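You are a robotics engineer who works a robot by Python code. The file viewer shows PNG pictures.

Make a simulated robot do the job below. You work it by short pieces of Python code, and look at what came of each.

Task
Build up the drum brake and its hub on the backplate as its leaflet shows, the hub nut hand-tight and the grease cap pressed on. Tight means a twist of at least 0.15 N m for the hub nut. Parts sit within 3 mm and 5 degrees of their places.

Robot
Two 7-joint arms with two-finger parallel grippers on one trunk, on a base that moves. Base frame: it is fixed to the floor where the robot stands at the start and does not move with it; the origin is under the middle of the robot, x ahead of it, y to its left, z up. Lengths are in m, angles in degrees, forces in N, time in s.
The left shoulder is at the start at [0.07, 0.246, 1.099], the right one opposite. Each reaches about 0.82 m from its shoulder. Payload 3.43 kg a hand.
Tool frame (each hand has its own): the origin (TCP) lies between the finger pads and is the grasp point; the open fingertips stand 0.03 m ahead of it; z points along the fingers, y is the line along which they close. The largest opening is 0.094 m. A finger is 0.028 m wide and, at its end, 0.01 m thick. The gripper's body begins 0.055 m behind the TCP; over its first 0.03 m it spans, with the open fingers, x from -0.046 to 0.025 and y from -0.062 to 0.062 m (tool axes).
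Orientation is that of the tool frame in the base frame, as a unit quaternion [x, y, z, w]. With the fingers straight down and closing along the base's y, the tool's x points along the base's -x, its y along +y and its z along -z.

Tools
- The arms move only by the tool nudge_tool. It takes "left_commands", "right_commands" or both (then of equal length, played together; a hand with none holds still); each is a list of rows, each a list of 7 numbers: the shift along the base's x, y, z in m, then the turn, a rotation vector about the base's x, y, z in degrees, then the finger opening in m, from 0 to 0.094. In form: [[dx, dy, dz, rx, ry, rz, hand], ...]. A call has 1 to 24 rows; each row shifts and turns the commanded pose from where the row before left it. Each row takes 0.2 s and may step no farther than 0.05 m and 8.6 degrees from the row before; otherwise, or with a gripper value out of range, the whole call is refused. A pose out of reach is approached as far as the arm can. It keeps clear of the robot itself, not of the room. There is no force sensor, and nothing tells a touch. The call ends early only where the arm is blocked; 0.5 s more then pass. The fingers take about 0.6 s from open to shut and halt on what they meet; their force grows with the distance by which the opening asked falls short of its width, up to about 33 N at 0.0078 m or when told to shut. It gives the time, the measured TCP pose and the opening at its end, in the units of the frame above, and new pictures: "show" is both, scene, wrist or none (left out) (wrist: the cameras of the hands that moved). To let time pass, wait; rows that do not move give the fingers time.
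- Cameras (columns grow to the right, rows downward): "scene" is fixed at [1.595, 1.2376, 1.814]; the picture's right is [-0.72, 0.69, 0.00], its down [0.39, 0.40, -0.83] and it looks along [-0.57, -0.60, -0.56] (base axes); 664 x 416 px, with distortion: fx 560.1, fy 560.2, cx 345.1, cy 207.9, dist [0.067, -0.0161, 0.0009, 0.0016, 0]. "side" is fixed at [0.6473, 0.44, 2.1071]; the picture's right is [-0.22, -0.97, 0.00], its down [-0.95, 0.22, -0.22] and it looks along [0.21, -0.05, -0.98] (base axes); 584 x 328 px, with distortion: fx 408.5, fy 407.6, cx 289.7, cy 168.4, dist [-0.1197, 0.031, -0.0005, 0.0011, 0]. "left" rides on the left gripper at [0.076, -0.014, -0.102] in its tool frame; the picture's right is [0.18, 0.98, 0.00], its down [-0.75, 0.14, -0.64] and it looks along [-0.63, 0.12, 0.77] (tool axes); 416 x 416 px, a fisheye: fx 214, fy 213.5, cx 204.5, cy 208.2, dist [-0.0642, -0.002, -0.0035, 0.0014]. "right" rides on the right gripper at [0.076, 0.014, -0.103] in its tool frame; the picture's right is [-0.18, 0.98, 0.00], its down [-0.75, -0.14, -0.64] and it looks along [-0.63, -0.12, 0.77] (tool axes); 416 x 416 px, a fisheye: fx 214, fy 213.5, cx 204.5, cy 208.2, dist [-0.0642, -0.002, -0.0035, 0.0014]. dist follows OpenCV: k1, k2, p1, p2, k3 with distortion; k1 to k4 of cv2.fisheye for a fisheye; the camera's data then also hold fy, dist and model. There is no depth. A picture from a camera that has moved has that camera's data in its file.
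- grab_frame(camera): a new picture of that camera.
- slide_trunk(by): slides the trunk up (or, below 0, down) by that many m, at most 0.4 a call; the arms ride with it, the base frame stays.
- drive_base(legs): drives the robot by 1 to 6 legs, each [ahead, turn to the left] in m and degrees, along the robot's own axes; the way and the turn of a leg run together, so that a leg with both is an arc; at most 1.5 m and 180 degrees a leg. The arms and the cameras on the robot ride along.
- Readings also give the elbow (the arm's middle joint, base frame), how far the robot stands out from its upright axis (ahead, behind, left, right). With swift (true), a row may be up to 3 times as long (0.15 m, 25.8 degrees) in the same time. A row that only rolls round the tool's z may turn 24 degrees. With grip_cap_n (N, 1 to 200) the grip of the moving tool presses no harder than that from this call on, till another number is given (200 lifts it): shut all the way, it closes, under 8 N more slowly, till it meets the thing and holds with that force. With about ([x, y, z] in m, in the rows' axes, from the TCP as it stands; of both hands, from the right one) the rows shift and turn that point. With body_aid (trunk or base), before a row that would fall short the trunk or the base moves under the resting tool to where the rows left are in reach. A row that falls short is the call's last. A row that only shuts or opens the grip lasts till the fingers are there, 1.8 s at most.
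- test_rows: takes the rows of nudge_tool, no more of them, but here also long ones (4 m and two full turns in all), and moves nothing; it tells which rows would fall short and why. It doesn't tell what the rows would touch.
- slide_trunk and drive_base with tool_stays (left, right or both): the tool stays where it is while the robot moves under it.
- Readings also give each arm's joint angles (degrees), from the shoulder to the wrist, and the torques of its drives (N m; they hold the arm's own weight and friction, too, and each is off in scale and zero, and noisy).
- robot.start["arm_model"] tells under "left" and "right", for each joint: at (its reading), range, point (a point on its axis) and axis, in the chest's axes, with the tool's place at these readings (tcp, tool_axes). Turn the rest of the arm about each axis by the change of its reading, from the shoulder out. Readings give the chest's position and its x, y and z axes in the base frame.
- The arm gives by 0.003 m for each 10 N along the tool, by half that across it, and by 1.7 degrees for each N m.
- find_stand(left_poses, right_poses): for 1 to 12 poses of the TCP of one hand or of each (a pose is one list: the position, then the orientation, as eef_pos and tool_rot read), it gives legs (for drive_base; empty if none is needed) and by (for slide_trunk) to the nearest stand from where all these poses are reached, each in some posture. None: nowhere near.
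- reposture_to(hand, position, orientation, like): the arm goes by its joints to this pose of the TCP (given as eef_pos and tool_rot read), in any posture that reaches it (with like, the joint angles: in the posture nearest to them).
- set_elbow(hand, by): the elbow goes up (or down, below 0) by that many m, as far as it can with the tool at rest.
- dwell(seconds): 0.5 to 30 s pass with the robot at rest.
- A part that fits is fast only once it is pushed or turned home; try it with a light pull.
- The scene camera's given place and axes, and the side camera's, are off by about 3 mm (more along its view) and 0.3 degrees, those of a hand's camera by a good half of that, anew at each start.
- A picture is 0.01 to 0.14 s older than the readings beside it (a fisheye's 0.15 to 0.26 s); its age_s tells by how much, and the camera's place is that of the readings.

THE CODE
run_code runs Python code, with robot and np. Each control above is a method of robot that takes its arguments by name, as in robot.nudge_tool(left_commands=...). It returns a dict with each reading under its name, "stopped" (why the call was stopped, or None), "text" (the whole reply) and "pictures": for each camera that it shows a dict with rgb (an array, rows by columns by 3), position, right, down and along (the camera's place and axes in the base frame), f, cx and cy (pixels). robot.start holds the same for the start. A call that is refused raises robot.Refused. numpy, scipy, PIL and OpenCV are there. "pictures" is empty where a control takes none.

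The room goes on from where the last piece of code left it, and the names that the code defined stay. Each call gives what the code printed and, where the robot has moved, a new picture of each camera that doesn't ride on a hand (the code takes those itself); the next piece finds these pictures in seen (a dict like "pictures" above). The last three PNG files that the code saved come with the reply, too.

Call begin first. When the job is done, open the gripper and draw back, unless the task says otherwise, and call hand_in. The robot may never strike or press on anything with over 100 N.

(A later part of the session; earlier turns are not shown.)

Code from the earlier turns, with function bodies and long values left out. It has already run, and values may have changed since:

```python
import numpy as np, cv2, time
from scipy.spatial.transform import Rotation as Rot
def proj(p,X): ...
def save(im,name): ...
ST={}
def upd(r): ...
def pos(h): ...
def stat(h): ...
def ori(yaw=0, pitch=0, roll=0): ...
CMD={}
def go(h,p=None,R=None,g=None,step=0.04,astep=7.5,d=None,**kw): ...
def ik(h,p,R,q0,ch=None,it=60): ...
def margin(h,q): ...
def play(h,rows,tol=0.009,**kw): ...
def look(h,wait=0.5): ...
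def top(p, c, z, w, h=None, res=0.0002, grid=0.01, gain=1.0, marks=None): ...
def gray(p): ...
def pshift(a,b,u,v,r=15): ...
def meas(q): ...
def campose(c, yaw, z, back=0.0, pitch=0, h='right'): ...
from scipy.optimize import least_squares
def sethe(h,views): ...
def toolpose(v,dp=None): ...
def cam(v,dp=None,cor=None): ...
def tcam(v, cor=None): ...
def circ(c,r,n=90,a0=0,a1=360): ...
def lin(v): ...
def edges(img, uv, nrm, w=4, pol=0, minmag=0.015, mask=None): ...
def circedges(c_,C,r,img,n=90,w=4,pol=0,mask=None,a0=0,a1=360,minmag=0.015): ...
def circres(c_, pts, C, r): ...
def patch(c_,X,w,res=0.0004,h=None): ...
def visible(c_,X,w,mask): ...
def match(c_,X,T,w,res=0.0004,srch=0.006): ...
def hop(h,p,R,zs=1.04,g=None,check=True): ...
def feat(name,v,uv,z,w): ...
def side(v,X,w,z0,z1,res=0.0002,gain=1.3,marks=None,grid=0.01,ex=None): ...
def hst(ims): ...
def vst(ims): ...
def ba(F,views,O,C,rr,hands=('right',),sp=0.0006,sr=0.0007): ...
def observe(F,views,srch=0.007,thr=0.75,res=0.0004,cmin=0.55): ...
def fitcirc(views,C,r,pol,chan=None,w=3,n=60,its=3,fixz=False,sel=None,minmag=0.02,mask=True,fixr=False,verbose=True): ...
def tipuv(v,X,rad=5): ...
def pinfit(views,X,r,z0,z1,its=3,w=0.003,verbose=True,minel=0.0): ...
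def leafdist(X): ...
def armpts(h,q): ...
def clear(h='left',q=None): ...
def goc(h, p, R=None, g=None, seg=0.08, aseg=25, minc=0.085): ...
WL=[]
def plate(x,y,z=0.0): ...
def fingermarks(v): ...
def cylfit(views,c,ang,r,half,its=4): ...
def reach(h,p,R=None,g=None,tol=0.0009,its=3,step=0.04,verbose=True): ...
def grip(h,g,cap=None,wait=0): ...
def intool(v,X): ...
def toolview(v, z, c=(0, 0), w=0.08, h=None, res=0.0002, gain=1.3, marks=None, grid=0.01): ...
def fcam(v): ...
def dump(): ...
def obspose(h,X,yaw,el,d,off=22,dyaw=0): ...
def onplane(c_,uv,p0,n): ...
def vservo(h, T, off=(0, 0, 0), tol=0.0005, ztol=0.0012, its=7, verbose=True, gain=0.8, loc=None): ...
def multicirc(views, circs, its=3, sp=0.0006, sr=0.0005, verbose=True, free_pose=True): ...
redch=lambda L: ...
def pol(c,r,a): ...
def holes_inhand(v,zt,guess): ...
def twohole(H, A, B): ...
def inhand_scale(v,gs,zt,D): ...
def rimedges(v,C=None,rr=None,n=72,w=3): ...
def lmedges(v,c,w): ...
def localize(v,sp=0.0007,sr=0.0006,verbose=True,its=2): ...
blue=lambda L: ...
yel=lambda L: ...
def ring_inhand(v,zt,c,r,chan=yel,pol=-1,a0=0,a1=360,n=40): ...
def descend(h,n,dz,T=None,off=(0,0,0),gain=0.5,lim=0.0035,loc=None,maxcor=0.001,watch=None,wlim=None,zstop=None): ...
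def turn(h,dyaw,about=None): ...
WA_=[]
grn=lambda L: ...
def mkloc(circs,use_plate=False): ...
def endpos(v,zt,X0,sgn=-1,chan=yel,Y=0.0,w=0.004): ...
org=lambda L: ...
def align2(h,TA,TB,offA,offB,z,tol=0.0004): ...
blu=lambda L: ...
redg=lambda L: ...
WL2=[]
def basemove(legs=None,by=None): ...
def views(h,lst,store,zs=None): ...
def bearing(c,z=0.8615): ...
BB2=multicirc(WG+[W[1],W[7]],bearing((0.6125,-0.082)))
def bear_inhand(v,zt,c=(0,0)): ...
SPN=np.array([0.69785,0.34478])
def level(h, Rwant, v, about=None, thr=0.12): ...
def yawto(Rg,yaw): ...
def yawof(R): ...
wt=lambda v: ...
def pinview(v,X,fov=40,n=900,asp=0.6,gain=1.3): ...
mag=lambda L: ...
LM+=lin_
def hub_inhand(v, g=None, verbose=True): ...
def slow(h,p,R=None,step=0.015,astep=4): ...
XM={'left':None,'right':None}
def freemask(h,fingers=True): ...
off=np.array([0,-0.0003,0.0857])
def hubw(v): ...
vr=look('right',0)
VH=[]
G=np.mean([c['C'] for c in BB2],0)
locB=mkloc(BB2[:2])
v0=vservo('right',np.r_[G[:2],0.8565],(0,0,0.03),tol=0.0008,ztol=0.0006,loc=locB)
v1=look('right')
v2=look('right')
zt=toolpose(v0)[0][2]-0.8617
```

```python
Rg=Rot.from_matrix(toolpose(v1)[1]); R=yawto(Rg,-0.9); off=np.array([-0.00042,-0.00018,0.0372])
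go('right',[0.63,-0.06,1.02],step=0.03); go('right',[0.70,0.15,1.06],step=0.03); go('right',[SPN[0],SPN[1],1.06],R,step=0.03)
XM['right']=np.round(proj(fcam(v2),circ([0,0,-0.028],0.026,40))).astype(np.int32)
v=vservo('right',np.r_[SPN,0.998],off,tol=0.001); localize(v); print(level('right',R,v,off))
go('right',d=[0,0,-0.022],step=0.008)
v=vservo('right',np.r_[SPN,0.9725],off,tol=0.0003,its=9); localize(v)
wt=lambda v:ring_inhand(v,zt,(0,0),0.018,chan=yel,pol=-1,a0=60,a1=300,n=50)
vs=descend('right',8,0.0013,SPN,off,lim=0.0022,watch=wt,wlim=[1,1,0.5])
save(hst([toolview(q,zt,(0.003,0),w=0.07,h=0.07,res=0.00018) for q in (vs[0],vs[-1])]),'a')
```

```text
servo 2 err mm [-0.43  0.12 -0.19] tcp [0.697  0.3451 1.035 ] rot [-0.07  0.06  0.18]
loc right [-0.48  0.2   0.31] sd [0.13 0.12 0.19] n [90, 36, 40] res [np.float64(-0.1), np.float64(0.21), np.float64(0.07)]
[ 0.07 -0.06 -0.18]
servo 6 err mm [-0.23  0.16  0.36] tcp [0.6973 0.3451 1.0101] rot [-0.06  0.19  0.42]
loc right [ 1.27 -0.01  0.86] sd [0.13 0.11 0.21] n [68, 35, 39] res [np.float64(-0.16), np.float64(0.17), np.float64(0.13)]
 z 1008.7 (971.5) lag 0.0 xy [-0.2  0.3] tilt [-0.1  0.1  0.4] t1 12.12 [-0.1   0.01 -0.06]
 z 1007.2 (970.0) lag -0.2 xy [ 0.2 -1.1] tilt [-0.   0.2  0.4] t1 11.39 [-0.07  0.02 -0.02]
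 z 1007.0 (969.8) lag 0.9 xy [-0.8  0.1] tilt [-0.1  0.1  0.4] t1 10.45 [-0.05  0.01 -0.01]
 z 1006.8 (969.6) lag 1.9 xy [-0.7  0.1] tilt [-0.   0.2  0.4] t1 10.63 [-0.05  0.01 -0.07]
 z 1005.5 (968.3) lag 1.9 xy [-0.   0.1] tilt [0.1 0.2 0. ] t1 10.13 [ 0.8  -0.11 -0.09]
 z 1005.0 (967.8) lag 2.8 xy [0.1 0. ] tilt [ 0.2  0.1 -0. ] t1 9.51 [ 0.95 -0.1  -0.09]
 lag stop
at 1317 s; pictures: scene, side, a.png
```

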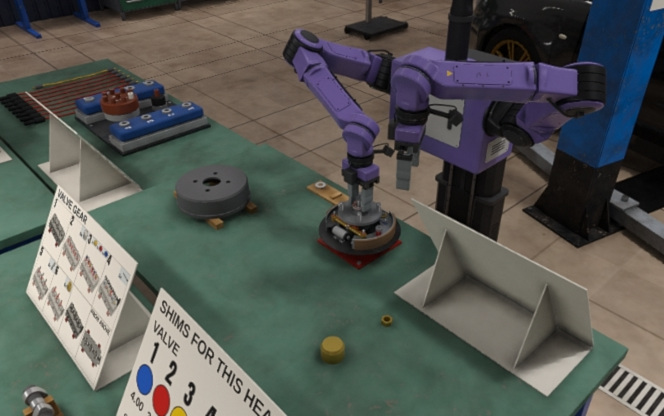

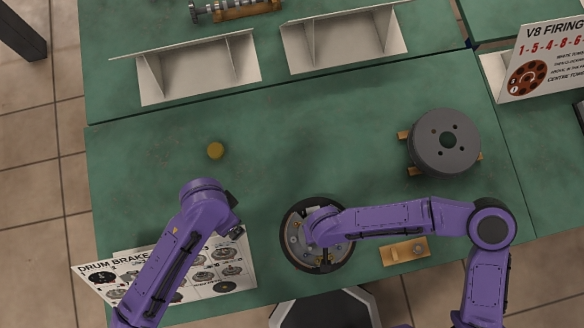

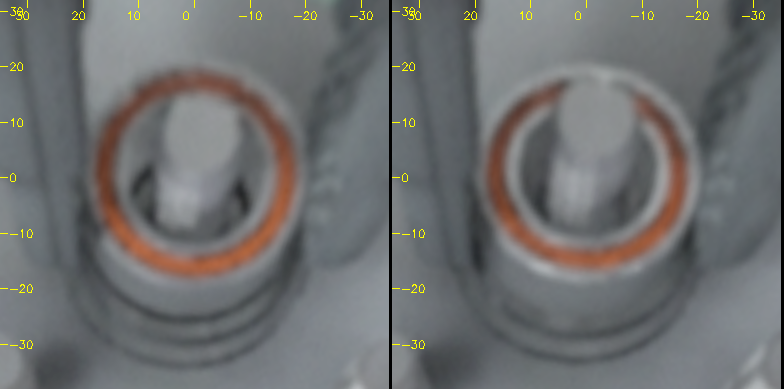

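```python
def bearw(v,z=None):
    z=zt if z is None else z
    # near/far edge of the seal, and the sides
    fc=fcam(v); img=yel(lin(v)); x=np.array([0.0005,0,-z,0,0.])
    def camh(x):
        Rm=Rot.from_rotvec([x[3],x[4],0]).as_matrix(); q=dict(fc); q['position']=Rm.T@(fc['position']-x[:3])
        for k in('right','down','along'): q[k]=Rm.T@fc[k]
        return q
    for it in range(3):
        q=camh(x); w=3 if it==0 else 2
        e1=circedges(q,[0,0,0],0.018,img,60,w,-1,None,30,330,0.015); e2=circedges(q,[0,0,0],0.015,img,60,w,1,None,30,330,0.015)
        f=lambda x:np.r_[circres(camh(x),e1,[0,0,0],0.018),circres(camh(x),e2,[0,0,0],0.015),x[3]/0.01,(x[0]-0.00042)/0.0005]
        s=least_squares(f,x,loss='cauchy',f_scale=0.3,x_scale=[1e-3]*3+[1e-2]*2); x=s.x
    return np.round(np.r_[x[:3]*1000,np.degrees(x[3:])],2)
for q in (v2,vs[0],vs[-3],vs[-2],vs[-1]): print(bearw(q))
def st(h='right',o=None,T=None):
    v=look(h); tp,tR=localize(v,verbose=False); X=tp+tR@(off if o is None else o); T=SPN if T is None else T
    print('xy',np.round((X[:2]-T)*1000,2),'z %.1f'%(X[2]*1000),'act-cmd',np.round((tp-CMD[h]['p'])*1000,1),'t',np.round(v['tau'][:4],1),end=' '); return v
v=st(); print(bearw(v))
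go('right',d=[0,0,0.0016]); v=st(); print(bearw(v))
go('right',d=[0.0013,0,0]); v=st(); print(bearw(v))
go('right',d=[0.0,0,-0.0013]); v=st(); print(bearw(v))
save(toolview(v,zt,(0.003,0),w=0.07,h=0.07,res=0.00018),'a')
```

```text
[  0.67  -0.24 -25.71  -0.11  -0.92]
[  0.7   -0.11 -25.57  -0.04  -0.93]
[  1.13  -0.2  -26.26  -0.06  -1.65]
[  0.88  -0.13 -25.3    0.13   4.27]
[  0.88  -0.13 -25.24   0.52   5.11]
xy [0.53 0.12] z 967.9 act-cmd [-0.7 -0.2  4.6] t [ 9.7  0.6  5.1 -1.2] [  0.8   -0.09 -25.12   0.11   5.5 ]
xy [0.47 0.01] z 967.9 act-cmd [-0.8 -0.3  3. ] t [10.2  1.3  6.  -1.4] [  0.8   -0.11 -25.12   0.07   5.5 ]
xy [ 1.72 -0.1 ] z 966.7 act-cmd [-0.8 -0.4  1.8] t [11.8  2.3  6.6 -3.1] [  0.87  -0.12 -25.19   0.06   5.37]
xy [1.53 0.04] z 965.4 act-cmd [-1.  -0.2  1.8] t [12.2  1.8  6.7 -3.2] [  0.92  -0.14 -25.27   0.03   5.43]
at 1321 s; pictures: scene, side, a.png
```

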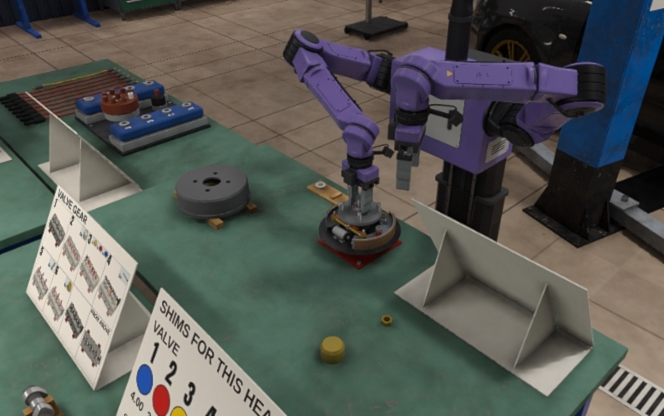

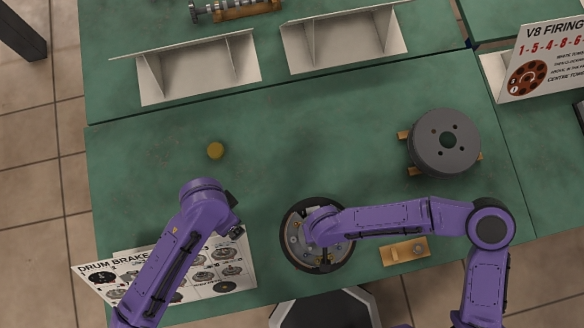

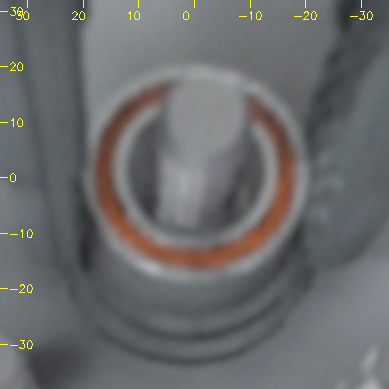

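```python
for i in range(4):
    go('right',d=[-0.0002,0,-0.0012]); v=st(); print(bearw(v))
    if toolpose(v)[0][2]-CMD['right']['p'][2]>0.0045: break
save(toolview(v,zt,(0.003,0),w=0.07,h=0.07,res=0.00018),'a')
```

```text
xy [1.49 0.11] z 964.5 act-cmd [-0.9 -0.1  2.1] t [11.7  2.   6.8 -2.7] [  0.86  -0.1  -25.16   0.05   5.51]
xy [1.24 0.01] z 962.8 act-cmd [-1.  -0.2  1.6] t [11.4  1.5  6.  -2.3] [  0.89  -0.14 -25.22  -0.     5.47]
xy [1.18 0.02] z 962.7 act-cmd [-0.9 -0.2  2.7] t [10.3  0.4  5.7 -1.7] [  0.82  -0.1  -25.1    0.06   5.46]
xy [1.19 0.05] z 962.8 act-cmd [-0.7 -0.2  4. ] t [10.   0.1  5.  -0.8] [  0.8   -0.09 -25.1    0.09   5.67]
at 1325 s; pictures: scene, side, a.png
```

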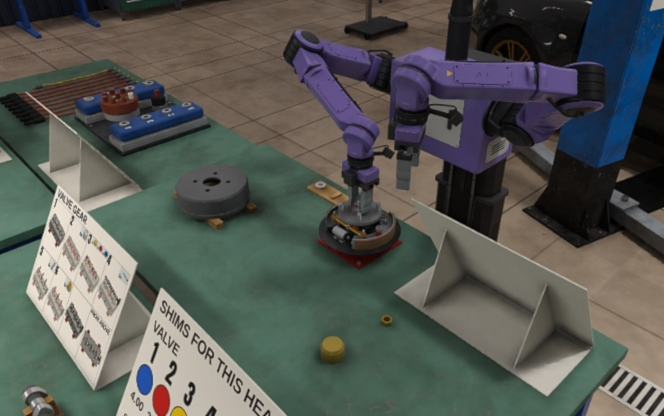

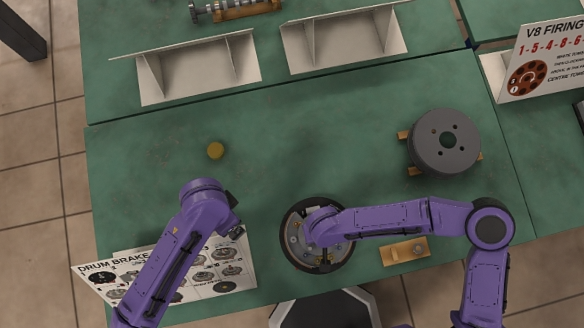

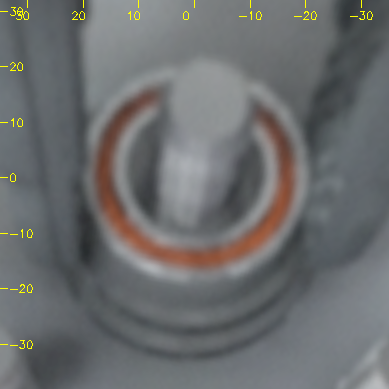

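```python
go('right',d=[0,0,0.0022]); grip('right',0.047,wait=2); v=look('right'); localize(v); im=toolview(v,0.030,(0.003,0),w=0.07,h=0.07,res=0.00018)
go('right',d=[0,0,0.05],step=0.02); XM['right']=None
VB=[]
for yaw,back in [(0,0.02),(80,0.06),(170,0.05)]:
    p,R=campose(SPN,yaw,1.05,back); go('right',p,R,0.094); VB.append(look('right')); localize(VB[-1],verbose=False)
multicirc(VB,bearing(SPN,0.9705)[:2],free_pose=False)
save(hst([im]+[top(cam(v),SPN,0.9705,0.07,res=0.00018,gain=1.2,marks=[(*SPN,0.018)]) for v in VB]),'a')
```

```text
loc right [ 0.65 -0.05  1.91] sd [0.13 0.11 0.2 ] n [60, 35, 39] res [np.float64(-0.13), np.float64(0.22), np.float64(0.13)]
seal_o [697.61 345.16 971.72] r 18.11 [40, 40, 40]
seal_i [697.65 345.17 971.24] r 14.88 [40, 40, 40]
mad 0.09347326209364916
at 1337 s; pictures: scene, side, a.png
```

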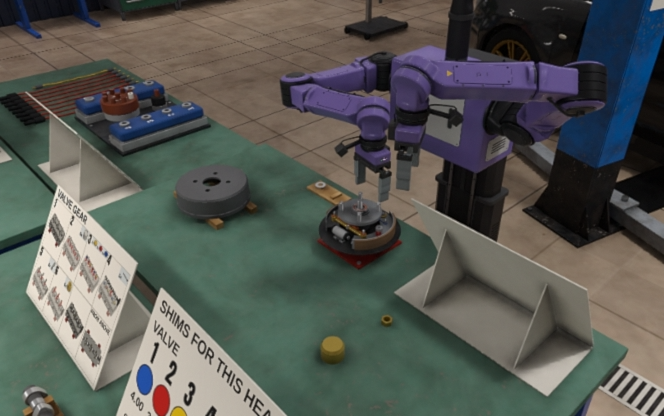

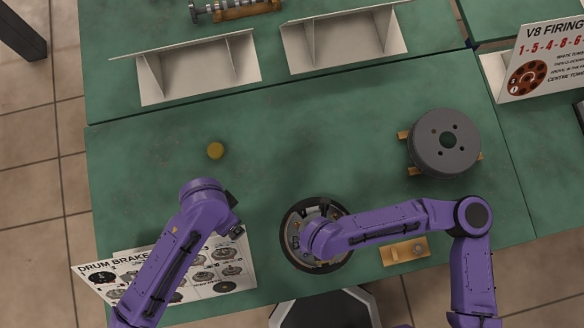

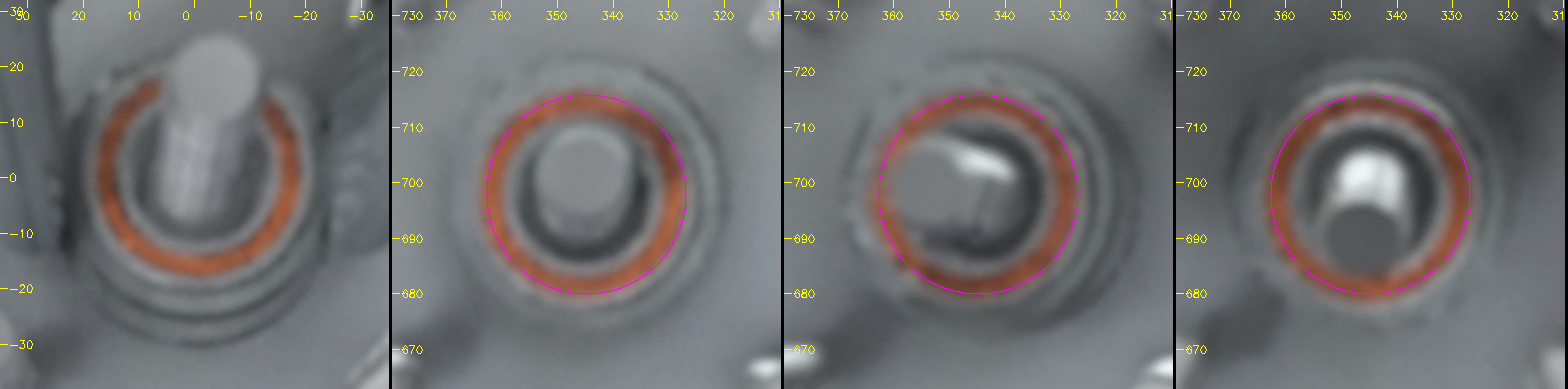

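```python
SEAL=multicirc(VB,bearing(SPN,0.9715)[:2],free_pose=False,verbose=False); LM+=SEAL
go('right',[0.68,0.22,1.06],ori(100)); go('right',[0.61,0.08,1.0],ori(45))
WW=[]
views('right',[((0.59,0.056),10,0.93,0.02,0),((0.59,0.056),90,0.93,0.05,0),((0.59,0.056),160,0.935,0.07,0)],WW)
WS=multicirc(WW+WA_[:4],[dict(name='wo',C=np.array([0.590,0.056,0.8675]),r=0.0172,pol=1,chan=yel,w=2,sel='far',n=40),dict(name='wi',C=np.array([0.590,0.056,0.8675]),r=0.0083,pol=-1,chan=yel,w=2,sel='near')])
G=(WS[0]['C']+WS[1]['C'])/2; locW=mkloc(WS)
go('right',[G[0],G[1],0.93],ori(45),0.05); go('right',[G[0],G[1],0.905])
v0=vservo('right',np.r_[G[:2],0.8628],(0,0,0.03),tol=0.0006,ztol=0.0006,loc=locW)
save(hst([side(WA_[4],G,0.05,0.84,0.89,0.00015,gain=1.2),toolview(v0,0.025,(0.0,0),w=0.07,h=0.07,res=0.0002,marks=[(0,0)])]),'a')
```

```text
TEXT ['right hand out of reach, approached as far as the arm can: row 8 (row 8: joint 4 at its end (1 is at the shoulder); short by 0.016 m and 5.0 degrees)']
STOPPED None (array([ 5.8, 12.2,  4.5]), array([-0.04,  0.11,  5.05]))
right [0.6158 0.0922 1.0045] rv [ 0.   0.1 50.1] grip 0.094 J [101.9, 84.4, 76.9, 143.9, -55.9, -107.4, 43.2] stopped None
Traceback (most recent call last):
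  File "code120", line 3, in <module>
    go('right',[0.68,0.22,1.06],ori(100)); go('right',[0.61,0.08,1.0],ori(45))
                                           ~~^^^^^^^^^^^^^^^^^^^^^^^^^^^^^^^^^
Short
at 1341 s; pictures: scene, side
```

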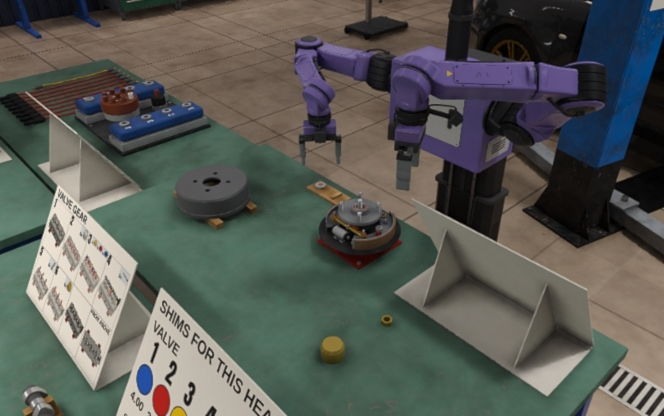

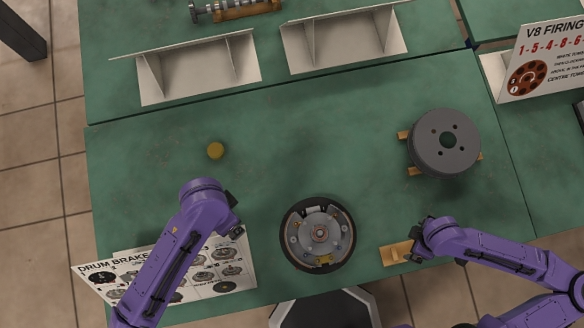

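```python
go('right',[0.67,0.08,1.0],ori(45)); basemove([[-0.05,0]]); print(clear())
WW=[]
views('right',[((0.59,0.056),10,0.93,0.02,0),((0.59,0.056),90,0.93,0.05,0),((0.59,0.056),160,0.935,0.07,0)],WW)
WS=multicirc(WW+WA_[:4],[dict(name='wo',C=np.array([0.590,0.056,0.8675]),r=0.0172,pol=1,chan=yel,w=2,sel='far',n=40),dict(name='wi',C=np.array([0.590,0.056,0.8675]),r=0.0083,pol=-1,chan=yel,w=2,sel='near')])
G=(WS[0]['C']+WS[1]['C'])/2; locW=mkloc(WS)
go('right',[G[0],G[1],0.93],ori(45),0.05); go('right',[G[0],G[1],0.905])
v0=vservo('right',np.r_[G[:2],0.8628],(0,0,0.03),tol=0.0006,ztol=0.0006,loc=locW)
save(hst([side(WA_[4],G,0.05,0.84,0.89,0.00015,gain=1.2),toolview(v0,0.025,(0.0,0),w=0.07,h=0.07,res=0.0002,marks=[(0,0)])]),'a')
```

```text
None [0.2457, 0.3548, -0.5] [0.2447, 0.3537, 1.1988] []
(0.173, 0.222)
wo [589.52  55.88 867.88] r 17.23 [40, 27, 25, 26, 29, 40, 25]
wi [589.69  55.99 867.43] r 8.31 [12, 12, 12, 13, 12, 12, 12]
mad 0.08161423914391445
servo 7 err mm [ 0.92  0.95 -1.14] tcp [0.5905 0.0569 0.8917] rot [-0.08 -0.03 -0.29]
at 1367 s; pictures: scene, side, a.png
```

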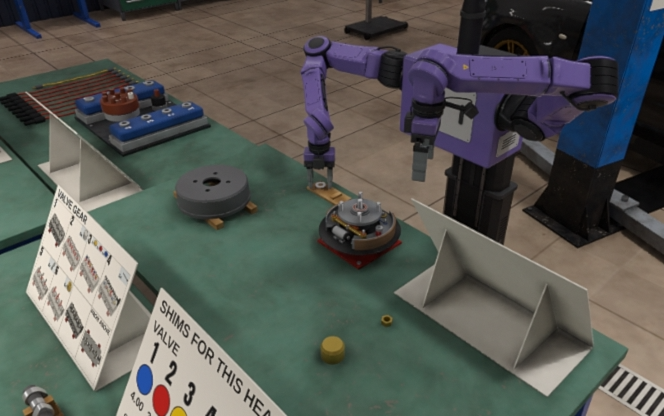

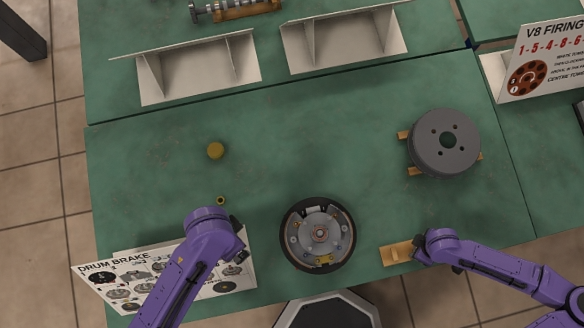

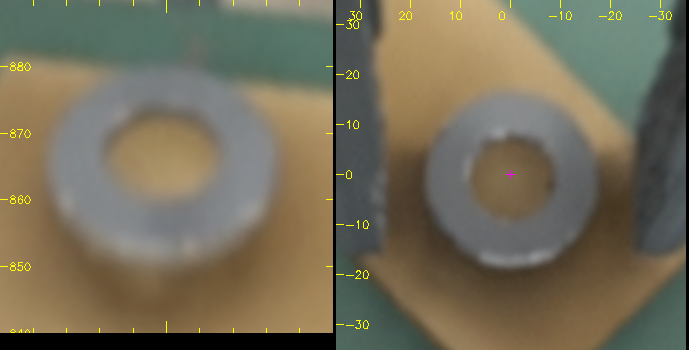

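```python
print(grip('right',0.0,cap=20)); v1=look('right'); locW(v1); print(pos('right'))
go('right',d=[0,0,0.03],step=0.015); v2=look('right'); print(v2['grip'])
zt=0.0245
for v in (v0,v1,v2): print(ring_inhand(v,zt,(-0.001,0),0.0172,chan=yel,pol=1,a0=-70,a1=70),ring_inhand(v,zt,(-0.001,0),0.0083,chan=yel,pol=-1,a0=90,a1=270))
save(hst([toolview(v,zt,(0.0,0),w=0.06,h=0.06,res=0.00016,marks=[(0,0)]) for v in (v0,v1,v2)]),'a')
```

```text
0.0326
loc [-0.11  0.38  0.65] [14, 20]
[0.5904 0.0566 0.8907]
0.0326
[-0.42 -0.11 16.75] [-1.09 -0.06  8.24]
[ 0.38 -0.02 16.07] [-0.79 -0.21  8.16]
[7.65 6.83 6.12] [-0.51 -0.26  8.77]
at 1370 s; pictures: scene, side, a.png
```

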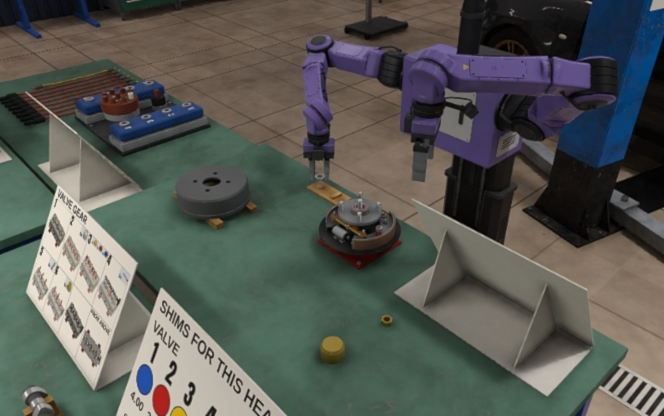

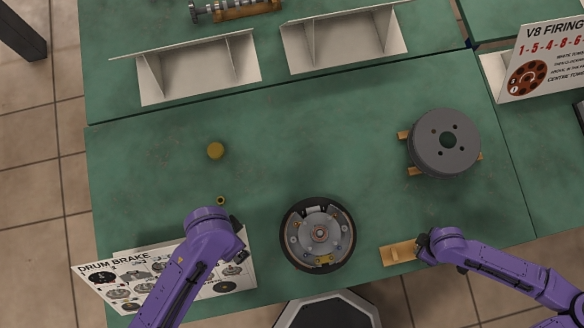

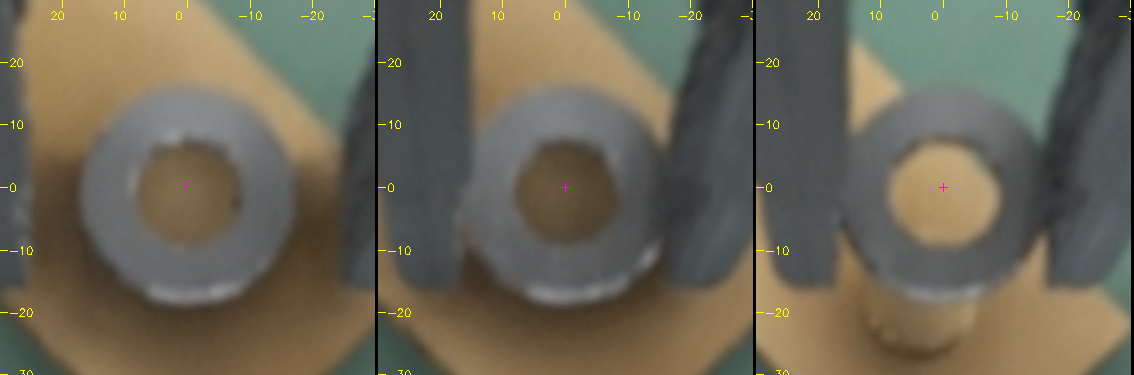

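```python
zt=0.024; off=np.array([0.001,-0.0002,0.027]); R=ori(-0.9)
go('right',[0.61,0.08,1.02],step=0.03); go('right',[0.69,0.22,1.05],step=0.03); go('right',[SPN[0],SPN[1],1.05],R,step=0.03)
XM['right']=np.round(proj(fcam(v2),circ([-0.001,0,-0.025],0.020,40))).astype(np.int32)
v=vservo('right',np.r_[SPN,0.9965],off,tol=0.0004)
wt=lambda v:[endpos(v,zt,-0.0185,-1,chan=lambda L:L.mean(2),w=0.003)]
vs=descend('right',5,0.0016,SPN,off,lim=0.0022)
save(hst([toolview(q,zt,(0.003,0),w=0.06,h=0.06,res=0.00016) for q in (vs[0],vs[2],vs[-1])]),'a')
```

```text
servo 5 err mm [-0.2  -0.34  0.68] tcp [0.6986 0.3446 1.0242] rot [ 0.07 -0.12 -0.04]
 z 1022.7 (995.7) lag 0.2 xy [-0.7 -1. ] tilt [ 0.1 -0.  -0. ] t1 12.82 
 z 1020.8 (993.8) lag -0.1 xy [0.1 0.7] tilt [ 0.1 -0.1 -0. ] t1 12.81 
 z 1019.6 (992.6) lag 0.3 xy [-0.4  0. ] tilt [ 0.1  0.  -0.1] t1 13.12 
 z 1017.4 (990.4) lag -0.3 xy [-0.6 -0.5] tilt [ 0.1  0.  -0. ] t1 12.29 
 z 1017.2 (990.2) lag 1.1 xy [-0.5 -0.2] tilt [ 0.1 -0.1 -0.1] t1 11.99
at 1387 s; pictures: scene, side, a.png
```

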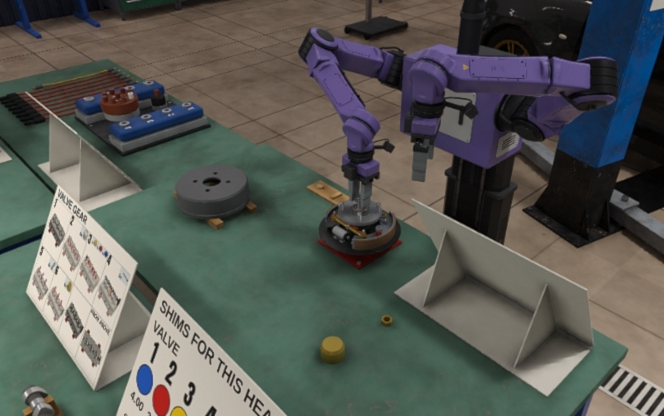

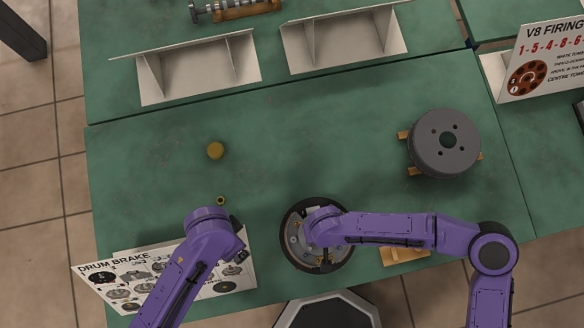

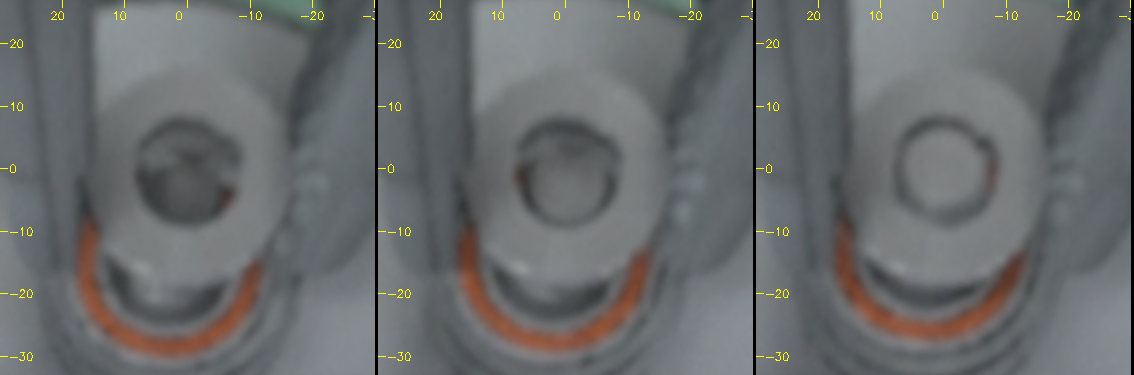

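```python
vs=descend('right',10,0.0022,SPN+[0.0003,0],off,lim=0.0025,zstop=0.9757)
im=toolview(vs[-1],zt,(0.003,0),w=0.06,h=0.06,res=0.00016)
if toolpose(vs[-1])[0][2]-0.027<0.977:
    grip('right',0.040,wait=2); go('right',d=[0,0,0.04],step=0.02); XM['right']=None; LM[:]=LM[:2]
    VB=[]
    for yaw,back in [(0,0.02),(80,0.06),(170,0.05)]:
        p,R=campose(SPN,yaw,1.05,back); go('right',p,R,0.094); VB.append(look('right')); localize(VB[-1],verbose=False)
    save(hst([im]+[top(cam(v),SPN,0.9745,0.06,res=0.00016,gain=1.2,marks=[(*SPN,0.017)]) for v in VB]),'a')
else: save(im,'a')
```

```text
z 1013.9 (986.9) lag -1.1 xy [-0.6  0.2] tilt [ 0.  -0.  -0.1] t1 12.86 
 z 1012.1 (985.1) lag -0.7 xy [-0.6  0.2] tilt [ 0.  -0.1 -0.1] t1 13.2 
 z 1010.1 (983.1) lag -0.5 xy [ 0.2 -0.8] tilt [ 0.2 -0.1 -0. ] t1 13.14 
 z 1008.1 (981.1) lag -0.2 xy [ 0.2 -0.6] tilt [ 0.2 -0.2 -0.1] t1 12.39 
 z 1005.3 (978.3) lag -0.9 xy [ 0.4 -0.7] tilt [ 0.1 -0.1 -0.1] t1 12.54 
 z 1003.4 (976.4) lag -0.6 xy [ 0.3 -0.6] tilt [ 0.  -0.2 -0.1] t1 12.59 
 z 1002.9 (975.9) lag 1.1 xy [ 0.4 -0.6] tilt [ 0.2 -0.1 -0.1] t1 11.89 
 z 1002.8 (975.8) lag 3.2 xy [ 0.4 -0.6] tilt [ 0.2 -0.1 -0.1] t1 10.79 
 lag stop
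at 1408 s; pictures: scene, side, a.png
```

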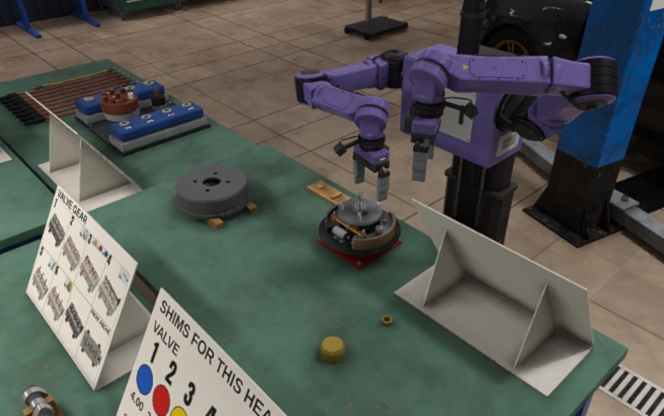

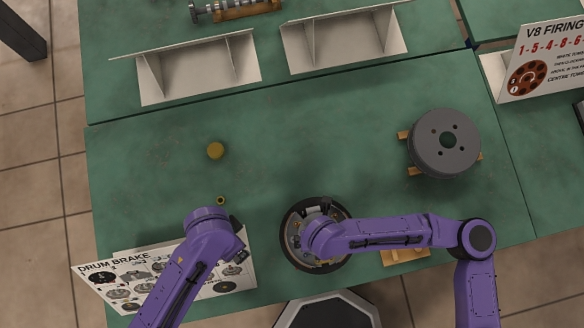

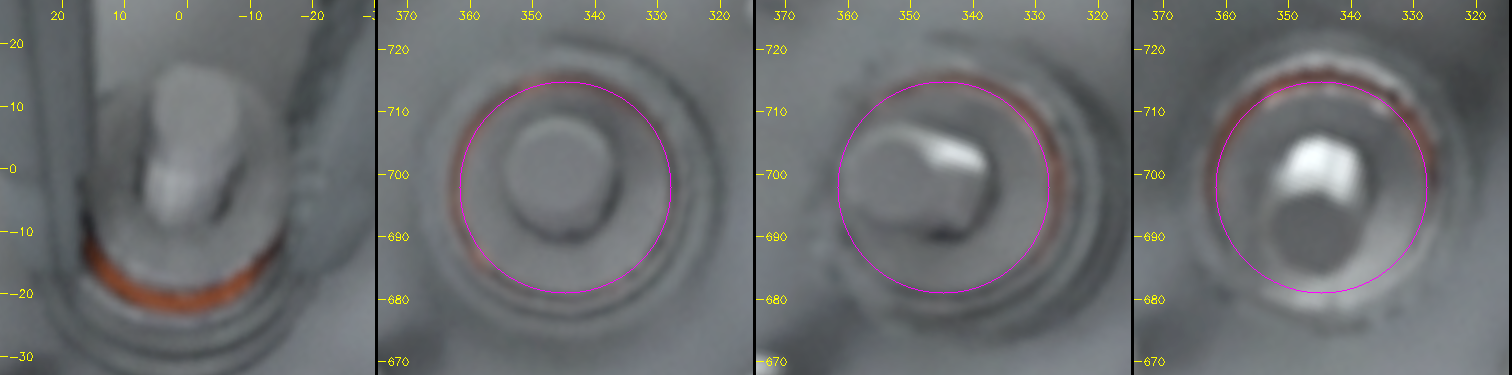

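```python
go('right',[0.66,0.22,1.08],ori(100)); go('right',[0.66,0.02,1.10],ori(70))
basemove([[0.135,0]]); stat('left'); print(clear())
goc('left',[0.92,0.57,1.08],ori(-60)); print(clear(),ST['left_elbow'])
NC=(0.8705,0.608); WN=[]
views('left',[(NC,-20,0.96,0.0,0),(NC,-80,0.95,0.05,0),(NC,-170,0.95,0.08,0)],WN); print(clear(),ST['left_elbow'])
save(hst([top(cam(v),NC,0.863,0.045,res=0.00011,gain=1.2) for v in WN+[WL[1]]]),'a')
```

```text
None [0.3783, 0.3515, -0.7] [0.3796, 0.3527, 1.1998] []
left [0.8575 0.561  1.2205] rv [ -0.2  -0.2 -60.1] grip 0.0938 J [145.4, 42.4, 54.1, 97.5, -15.2, -112.0, 20.0] stopped None
(0.203, 0.224)
(0.174, 0.15) [0.6502, 0.769, 1.3247]
CLEARANCE (0.083, 0.214) [0.8769 0.5949 0.95  ] [0.6462, 0.8102, 1.2431]
Traceback (most recent call last):
  File "code125", line 6, in <module>
    views('left',[(NC,-20,0.96,0.0,0),(NC,-80,0.95,0.05,0),(NC,-170,0.95,0.08,0)],WN); print(clear(),ST['left_elbow'])
    ~~~~~^^^^^^^^^^^^^^^^^^^^^^^^^^^^^^^^^^^^^^^^^^^^^^^^^^^^^^^^^^^^^^^^^^^^^^^^^^^^
  File "code96", line 10, in views
    (goc if h=='left' else go)(h,p,R); store.append(look(h))
    ~~~~~~~~~~~~~~~~~~~~~~~~~~^^^^^^^
Short
at 1428 s; pictures: scene, side
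```

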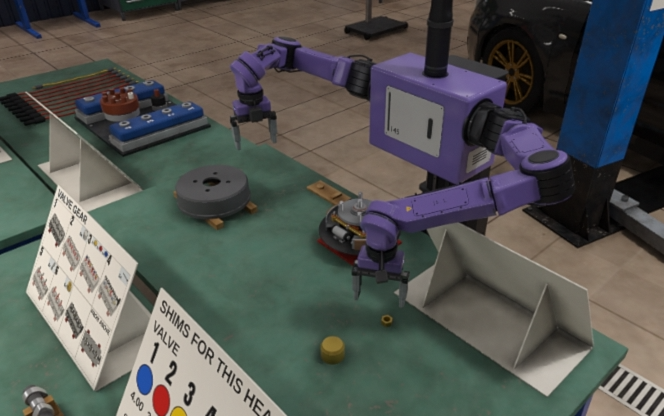

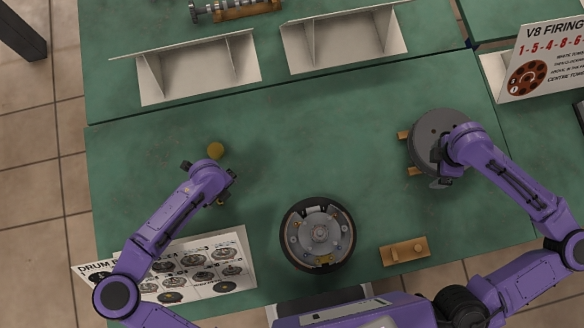

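```python
upd(robot.set_elbow(hand='left',by=0.15)); print(clear(),ST['left_elbow']); stat('left')
for yw in (-30,-60,-90,-120):
    q,ok=ik('left',np.array([NC[0]-0.008,NC[1],0.885]),ori(yw),ST['left_joint angles']); print(yw,np.round(q),ok,clear('left',q))
NB=multicirc(WN+[WL[0],WL[1],WL[2],WL2[1],WL2[2]],[dict(name='bore',C=np.array([0.8705,0.608,0.863]),r=0.008,pol=1,chan=redch,w=2.5,n=32)])
save(hst([top(cam(v),NC,NB[0]['C'][2],0.045,res=0.00011,gain=1.2) for v in WN+[WL[1],WL2[2]]]),'a')
```

```text
(0.128, 0.207) [0.6639, 0.657, 1.3919]
left [0.8808 0.5934 0.9498] rv [   0.    -0.2 -147.2] grip 0.0938 J [137.5, 12.9, 8.9, 103.7, -14.8, -43.5, -116.4] stopped None
-30 [128.  -7.  -7. 103.  29. -33. -39.] True (0.095, 0.114)
-60 [129.  -2.  -3. 103.  17. -31. -60.] True (0.096, 0.138)
-90 [129.   3.  -0. 103.   4. -31. -80.] True (0.096, 0.17)
-120 [ 129.    8.    4.  103.   -9.  -32. -100.] True (0.095, 0.203)
bore [870.1  609.05 863.13] r 7.74 [32, 32, 32, 32, 32, 32, 32]
mad 0.07112269679785485
at 1430 s; pictures: scene, side, a.png
```

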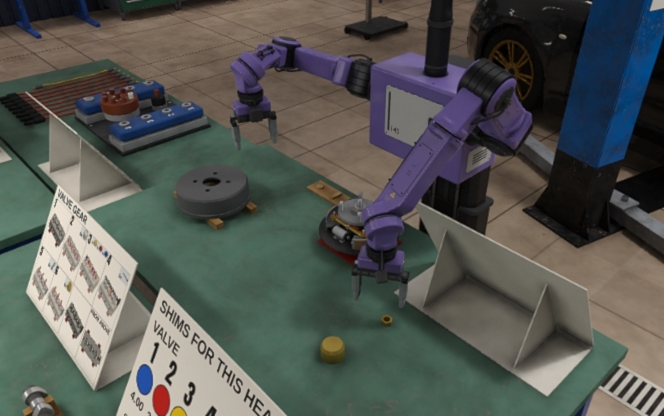

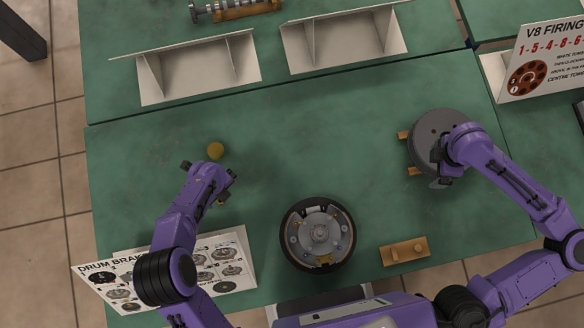

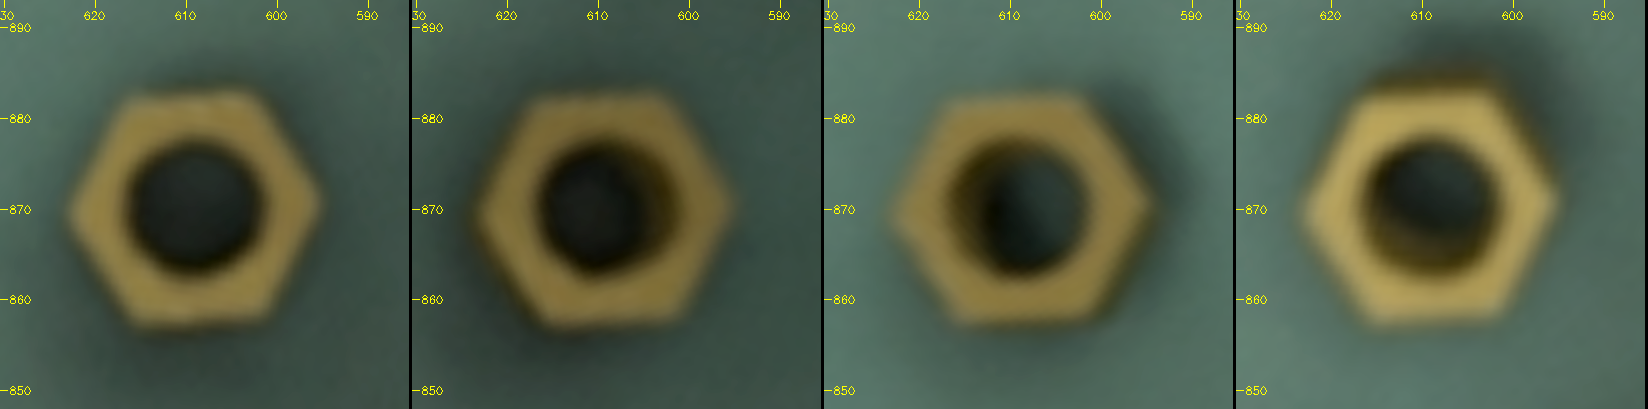

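```python
G=NB[0]['C'].copy(); locN=mkloc(NB); R=ori(-87)
goc('left',[G[0],G[1],0.94],R,0.044); goc('left',[G[0],G[1],0.90],minc=0.08); print(clear(),ST['left_elbow'])
v0=vservo('left',np.r_[G[:2],0.853],(0,0,0.03),tol=0.0006,ztol=0.0007,loc=locN); print(clear())
print(grip('left',0.0,cap=200)); v1=look('left'); locN(v1); print(pos('left'))
go('left',d=[0,0,0.04]); v2=look('left'); print(v2['grip'])
zt=toolpose(v0)[0][2]-0.863; print(zt)
for v in (v0,v1,v2): print(ring_inhand(v,zt,(0,0),0.0078,chan=redch,pol=1))
save(hst([toolview(v,zt,(0.003,0),w=0.05,h=0.05,res=0.00014,marks=[(0,0)]) for v in (v0,v1,v2)]),'a')
```

```text
(0.102, 0.159) [0.6854, 0.6076, 1.3711]
servo 6 err mm [ 0.29 -0.45 -0.01] tcp [0.8704 0.6087 0.883 ] rot [-0.1  -0.01 -0.02]
(0.096, 0.167)
0.0233
loc [-0.1  -0.99  0.39] [32]
[0.8704 0.6097 0.8826]
0.0233
0.01998554119911855
[-0.41 -0.22  7.97]
[-0.35 -0.1   7.85]
[-0.42 -0.23  7.9 ]
at 1444 s; pictures: scene, side, a.png
```

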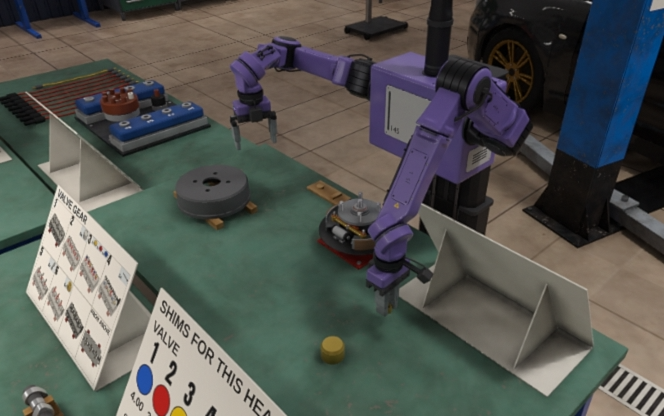

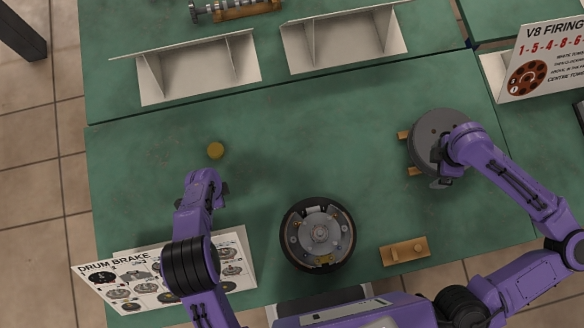

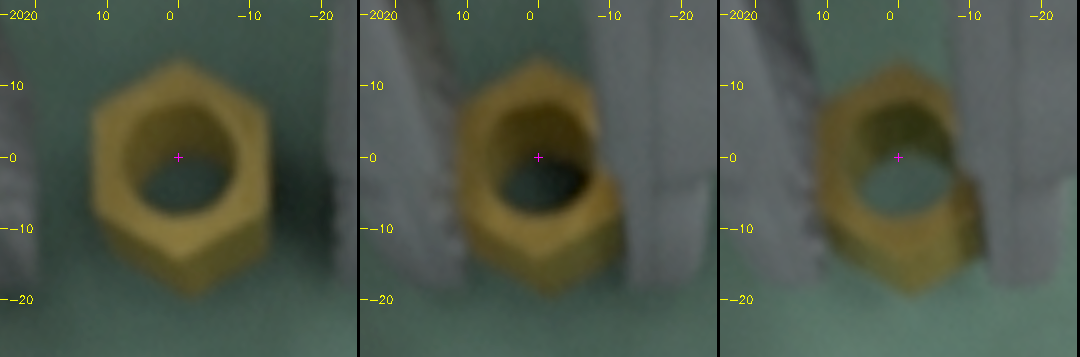

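```python
off=np.array([0.0004,-0.0002,0.033])
goc('left',[0.88,0.58,1.03]); goc('left',[0.85,0.43,1.06]); goc('left',[0.76,0.36,1.06],ori(50)); goc('left',[SPN[0],SPN[1],1.05]); stat('left')
XM['left']=np.round(proj(fcam(v2),circ([-0.002,0,-0.024],0.020,40))).astype(np.int32)
v=vservo('left',np.r_[SPN,0.998],off,tol=0.0005); localize(v); print(level('left',ori(50),v,off))
v=vservo('left',np.r_[SPN,0.9965],off,tol=0.0004)
wt=lambda v:ring_inhand(v,zt,(0,0),0.0078,chan=yel,pol=1)
vs=descend('left',12,0.0015,SPN,off,lim=0.0022,watch=wt)
save(hst([toolview(q,zt,(0.005,0),w=0.05,h=0.05,res=0.00014) for q in (vs[0],vs[2],vs[-1])]),'a')
```

```text
left [0.6982 0.3467 1.0488] rv [ 0.1  0.2 50.3] grip 0.0233 J [160.5, -3.9, 47.3, 122.5, -4.1, -49.8, 122.9] stopped None
servo 3 err mm [-0.34 -0.33  0.15] tcp [0.6977 0.3448 1.0312] rot [0.13 0.12 0.29]
loc left [-0.82 -1.09  0.15] sd [0.14 0.12 0.21] n [113, 17, 50] res [np.float64(-0.1), np.float64(0.91), np.float64(0.16)]
[-0.13 -0.12 -0.29]
servo 4 err mm [0.19 0.26 0.66] tcp [0.6982 0.3454 1.0302] rot [0.22 0.27 0.03]
 z 1028.8 (995.8) lag 0.4 xy [-0.9 -0.4] tilt [0.3 0.3 0.1] t1 7.8 [-0.03  0.21  0.06]
 z 1027.5 (994.5) lag 0.5 xy [0.4 1.1] tilt [0.3 0.2 0.2] t1 8.48 [ 0.    0.32 -0.03]
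 z 1026.0 (993.0) lag 0.5 xy [0.  0.2] tilt [0.2 0.2 0.1] t1 7.63 [0.06 0.38 0.  ]
 z 1023.8 (990.8) lag -0.2 xy [-0.3  0.5] tilt [0.2 0.2 0.1] t1 8.33 [-0.19 -0.23 -0.1 ]
 z 1022.5 (989.5) lag 0.0 xy [-0.3  0.2] tilt [0.3 0.2 0.1] t1 7.77 [-0.05 -0.05 -0.02]
 z 1020.9 (987.9) lag -0.1 xy [ 0.2 -0.1] tilt [0.2 0.2 0.1] t1 8.14 [-0.16 -0.02 -0.07]
 z 1019.1 (986.1) lag -0.4 xy [ 0.3 -0.3] tilt [0.2 0.3 0.2] t1 8.23 [-0.28 -0.03 -0.07]
 z 1018.0 (985.0) lag 0.0 xy [ 0.4 -0.4] tilt [0.2 0.2 0. ] t1 8.32 [-0.27  0.11 -0.14]
 z 1016.5 (983.5) lag 0.0 xy [-0.3  0.1] tilt [0.2 0.2 0.2] t1 8.06 [-1.68  0.   -1.38]
 z 1015.0 (982.0) lag 0.0 xy [-0.3 -0.3] tilt [0.3 0.2 0.2] t1 8.37 [-0.68  0.12 -0.6 ]
 z 1014.9 (981.9) lag 1.5 xy [-0.3 -0.3] tilt [0.2 0.3 0.2] t1 7.6 [-0.84  0.29 -0.48]
 z 1014.9 (981.9) lag 2.9 xy [-0.3 -0.4] tilt [0.3 0.2 0.2] t1 6.37 [-0.78  0.16 -0.53]
 lag stop
at 1480 s; pictures: scene, side, a.png
```

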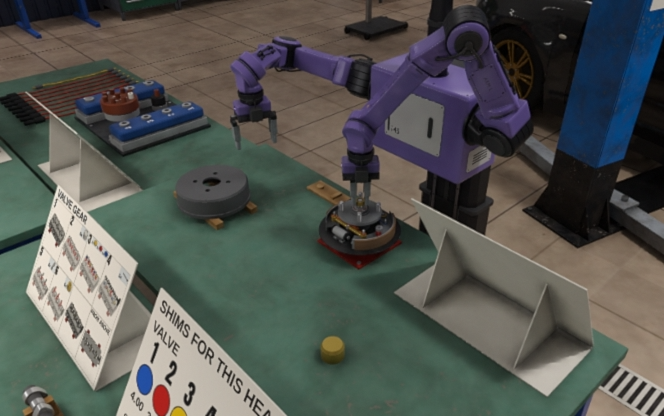

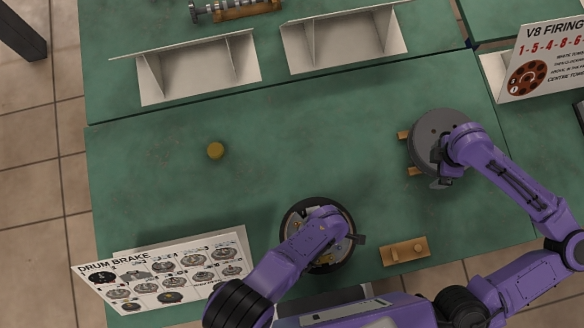

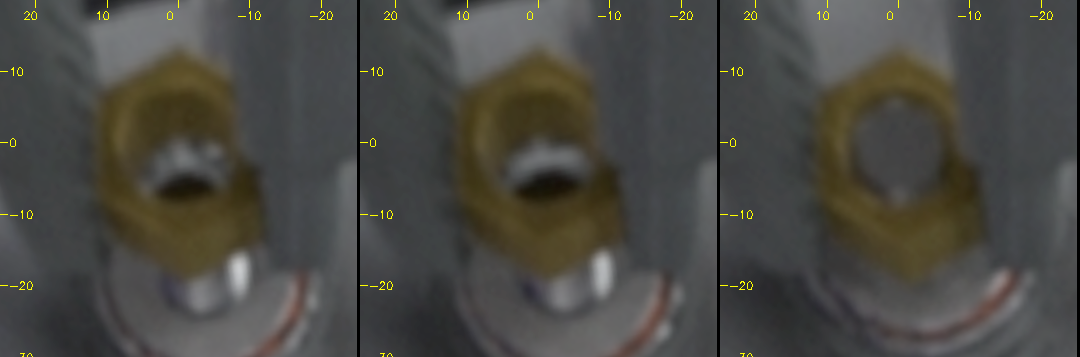

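```python
SL=[]; TURN=[0.0]
def screwstep(h,dyaw,off,lagwant,lag0):
    c=CMD[h]; v=SL[-1]; tp,tR=toolpose(v); X=tp+tR@off
    Rz=Rot.from_euler('z',dyaw,degrees=True); o=c['R'].apply(off); p=c['p']+o-Rz.apply(o)
    lag=tp[2]-c['p'][2]-lag0
    p[2]+=np.clip(lag-lagwant,-0.001,0.001)*0.7
    p[:2]+=np.clip((SPN-X[:2])*0.5,-0.0006,0.0006)
    go(h,p,Rz*c['R'],astep=7.5); v=look(h); tp,tR=localize(v,verbose=False); SL.append(v); TURN[0]+=dyaw
    X=tp+tR@off; e=(Rot.from_matrix(tR)*c['R'].inv()).as_rotvec(degrees=True)
    print('turn %d yaw %d z %.1f lag %.1f'%(TURN[0],yawof(c['R']),X[2]*1000,(tp[2]-c['p'][2]-lag0)*1000),'xy',np.round((X[:2]-SPN)*1000,1),'dxy',np.round((tp-c['p'])[:2]*1000,1),'rot',np.round(e,1),'g',v['grip'],'t7',v['tau'][6],'t1',v['tau'][0],'el',round(ST[h+'_elbow'][2],2))
    return v,e
lag0=np.mean([toolpose(q)[0][2]-q['cp'][2] for q in vs[:9]]); print(lag0,[q['tau'][6] for q in vs])
SL.append(vs[-1])
for i in range(9):
    v,e=screwstep('left',-20,off,0.0022,lag0)
    if v['grip']>0.0243 or abs(e[2])>1.2 or clear()[0]<0.1: break
save(toolview(v,zt,(0.005,0),w=0.05,h=0.05,res=0.00014),'a')
```

```text
-0.00025330640697451834 [-0.08, -0.1, -0.13, -0.13, -0.1, -0.12, -0.08, -0.12, -0.13, -0.08, -0.08, -0.13, -0.12]
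turn -20 yaw 29 z 981.8 lag 2.2 xy [-0.4 -0.3] dxy [-1.5  0.5] rot [0.3 0.1 0.2] g 0.0233 t7 -0.13 t1 7.39 el 1.45
turn -40 yaw 9 z 982.1 lag 2.5 xy [-0.4  0. ] dxy [-1.8  0.8] rot [0.2 0.  0.3] g 0.0233 t7 -0.12 t1 8.11 el 1.44
turn -60 yaw -10 z 983.1 lag 3.3 xy [-0.1  0.3] dxy [-1.7  1.1] rot [ 0.2 -0.1  0.2] g 0.0233 t7 -0.16 t1 8.73 el 1.43
turn -80 yaw -30 z 982.9 lag 2.4 xy [-0.2  0.6] dxy [-1.9  1.5] rot [ 0.1 -0.2  0.2] g 0.0233 t7 -0.13 t1 10.07 el 1.41
turn -100 yaw -50 z 982.6 lag 2.0 xy [-0.1  0.6] dxy [-2.   1.9] rot [ 0.1 -0.2  0.2] g 0.0233 t7 -0.12 t1 9.73 el 1.4
turn -120 yaw -70 z 981.9 lag 1.5 xy [-0.1  0.4] dxy [-2.  2.] rot [ 0.1 -0.2  0.1] g 0.0233 t7 -0.13 t1 10.37 el 1.38
turn -140 yaw -90 z 981.5 lag 1.5 xy [-0.1  0.4] dxy [-2.1  2.2] rot [ 0.1 -0.2  0.2] g 0.0233 t7 -0.15 t1 10.4 el 1.37
turn -160 yaw -110 z 981.5 lag 2.1 xy [-0.2  0.4] dxy [-2.2  2.5] rot [-0.  -0.3  0.2] g 0.0233 t7 -0.12 t1 10.06 el 1.35
turn -180 yaw -130 z 981.6 lag 2.3 xy [-0.1  0.7] dxy [-2.1  3. ] rot [-0.1 -0.1  0. ] g 0.0233 t7 -0.17 t1 10.54 el 1.33
at 1495 s; pictures: scene, side, a.png
```

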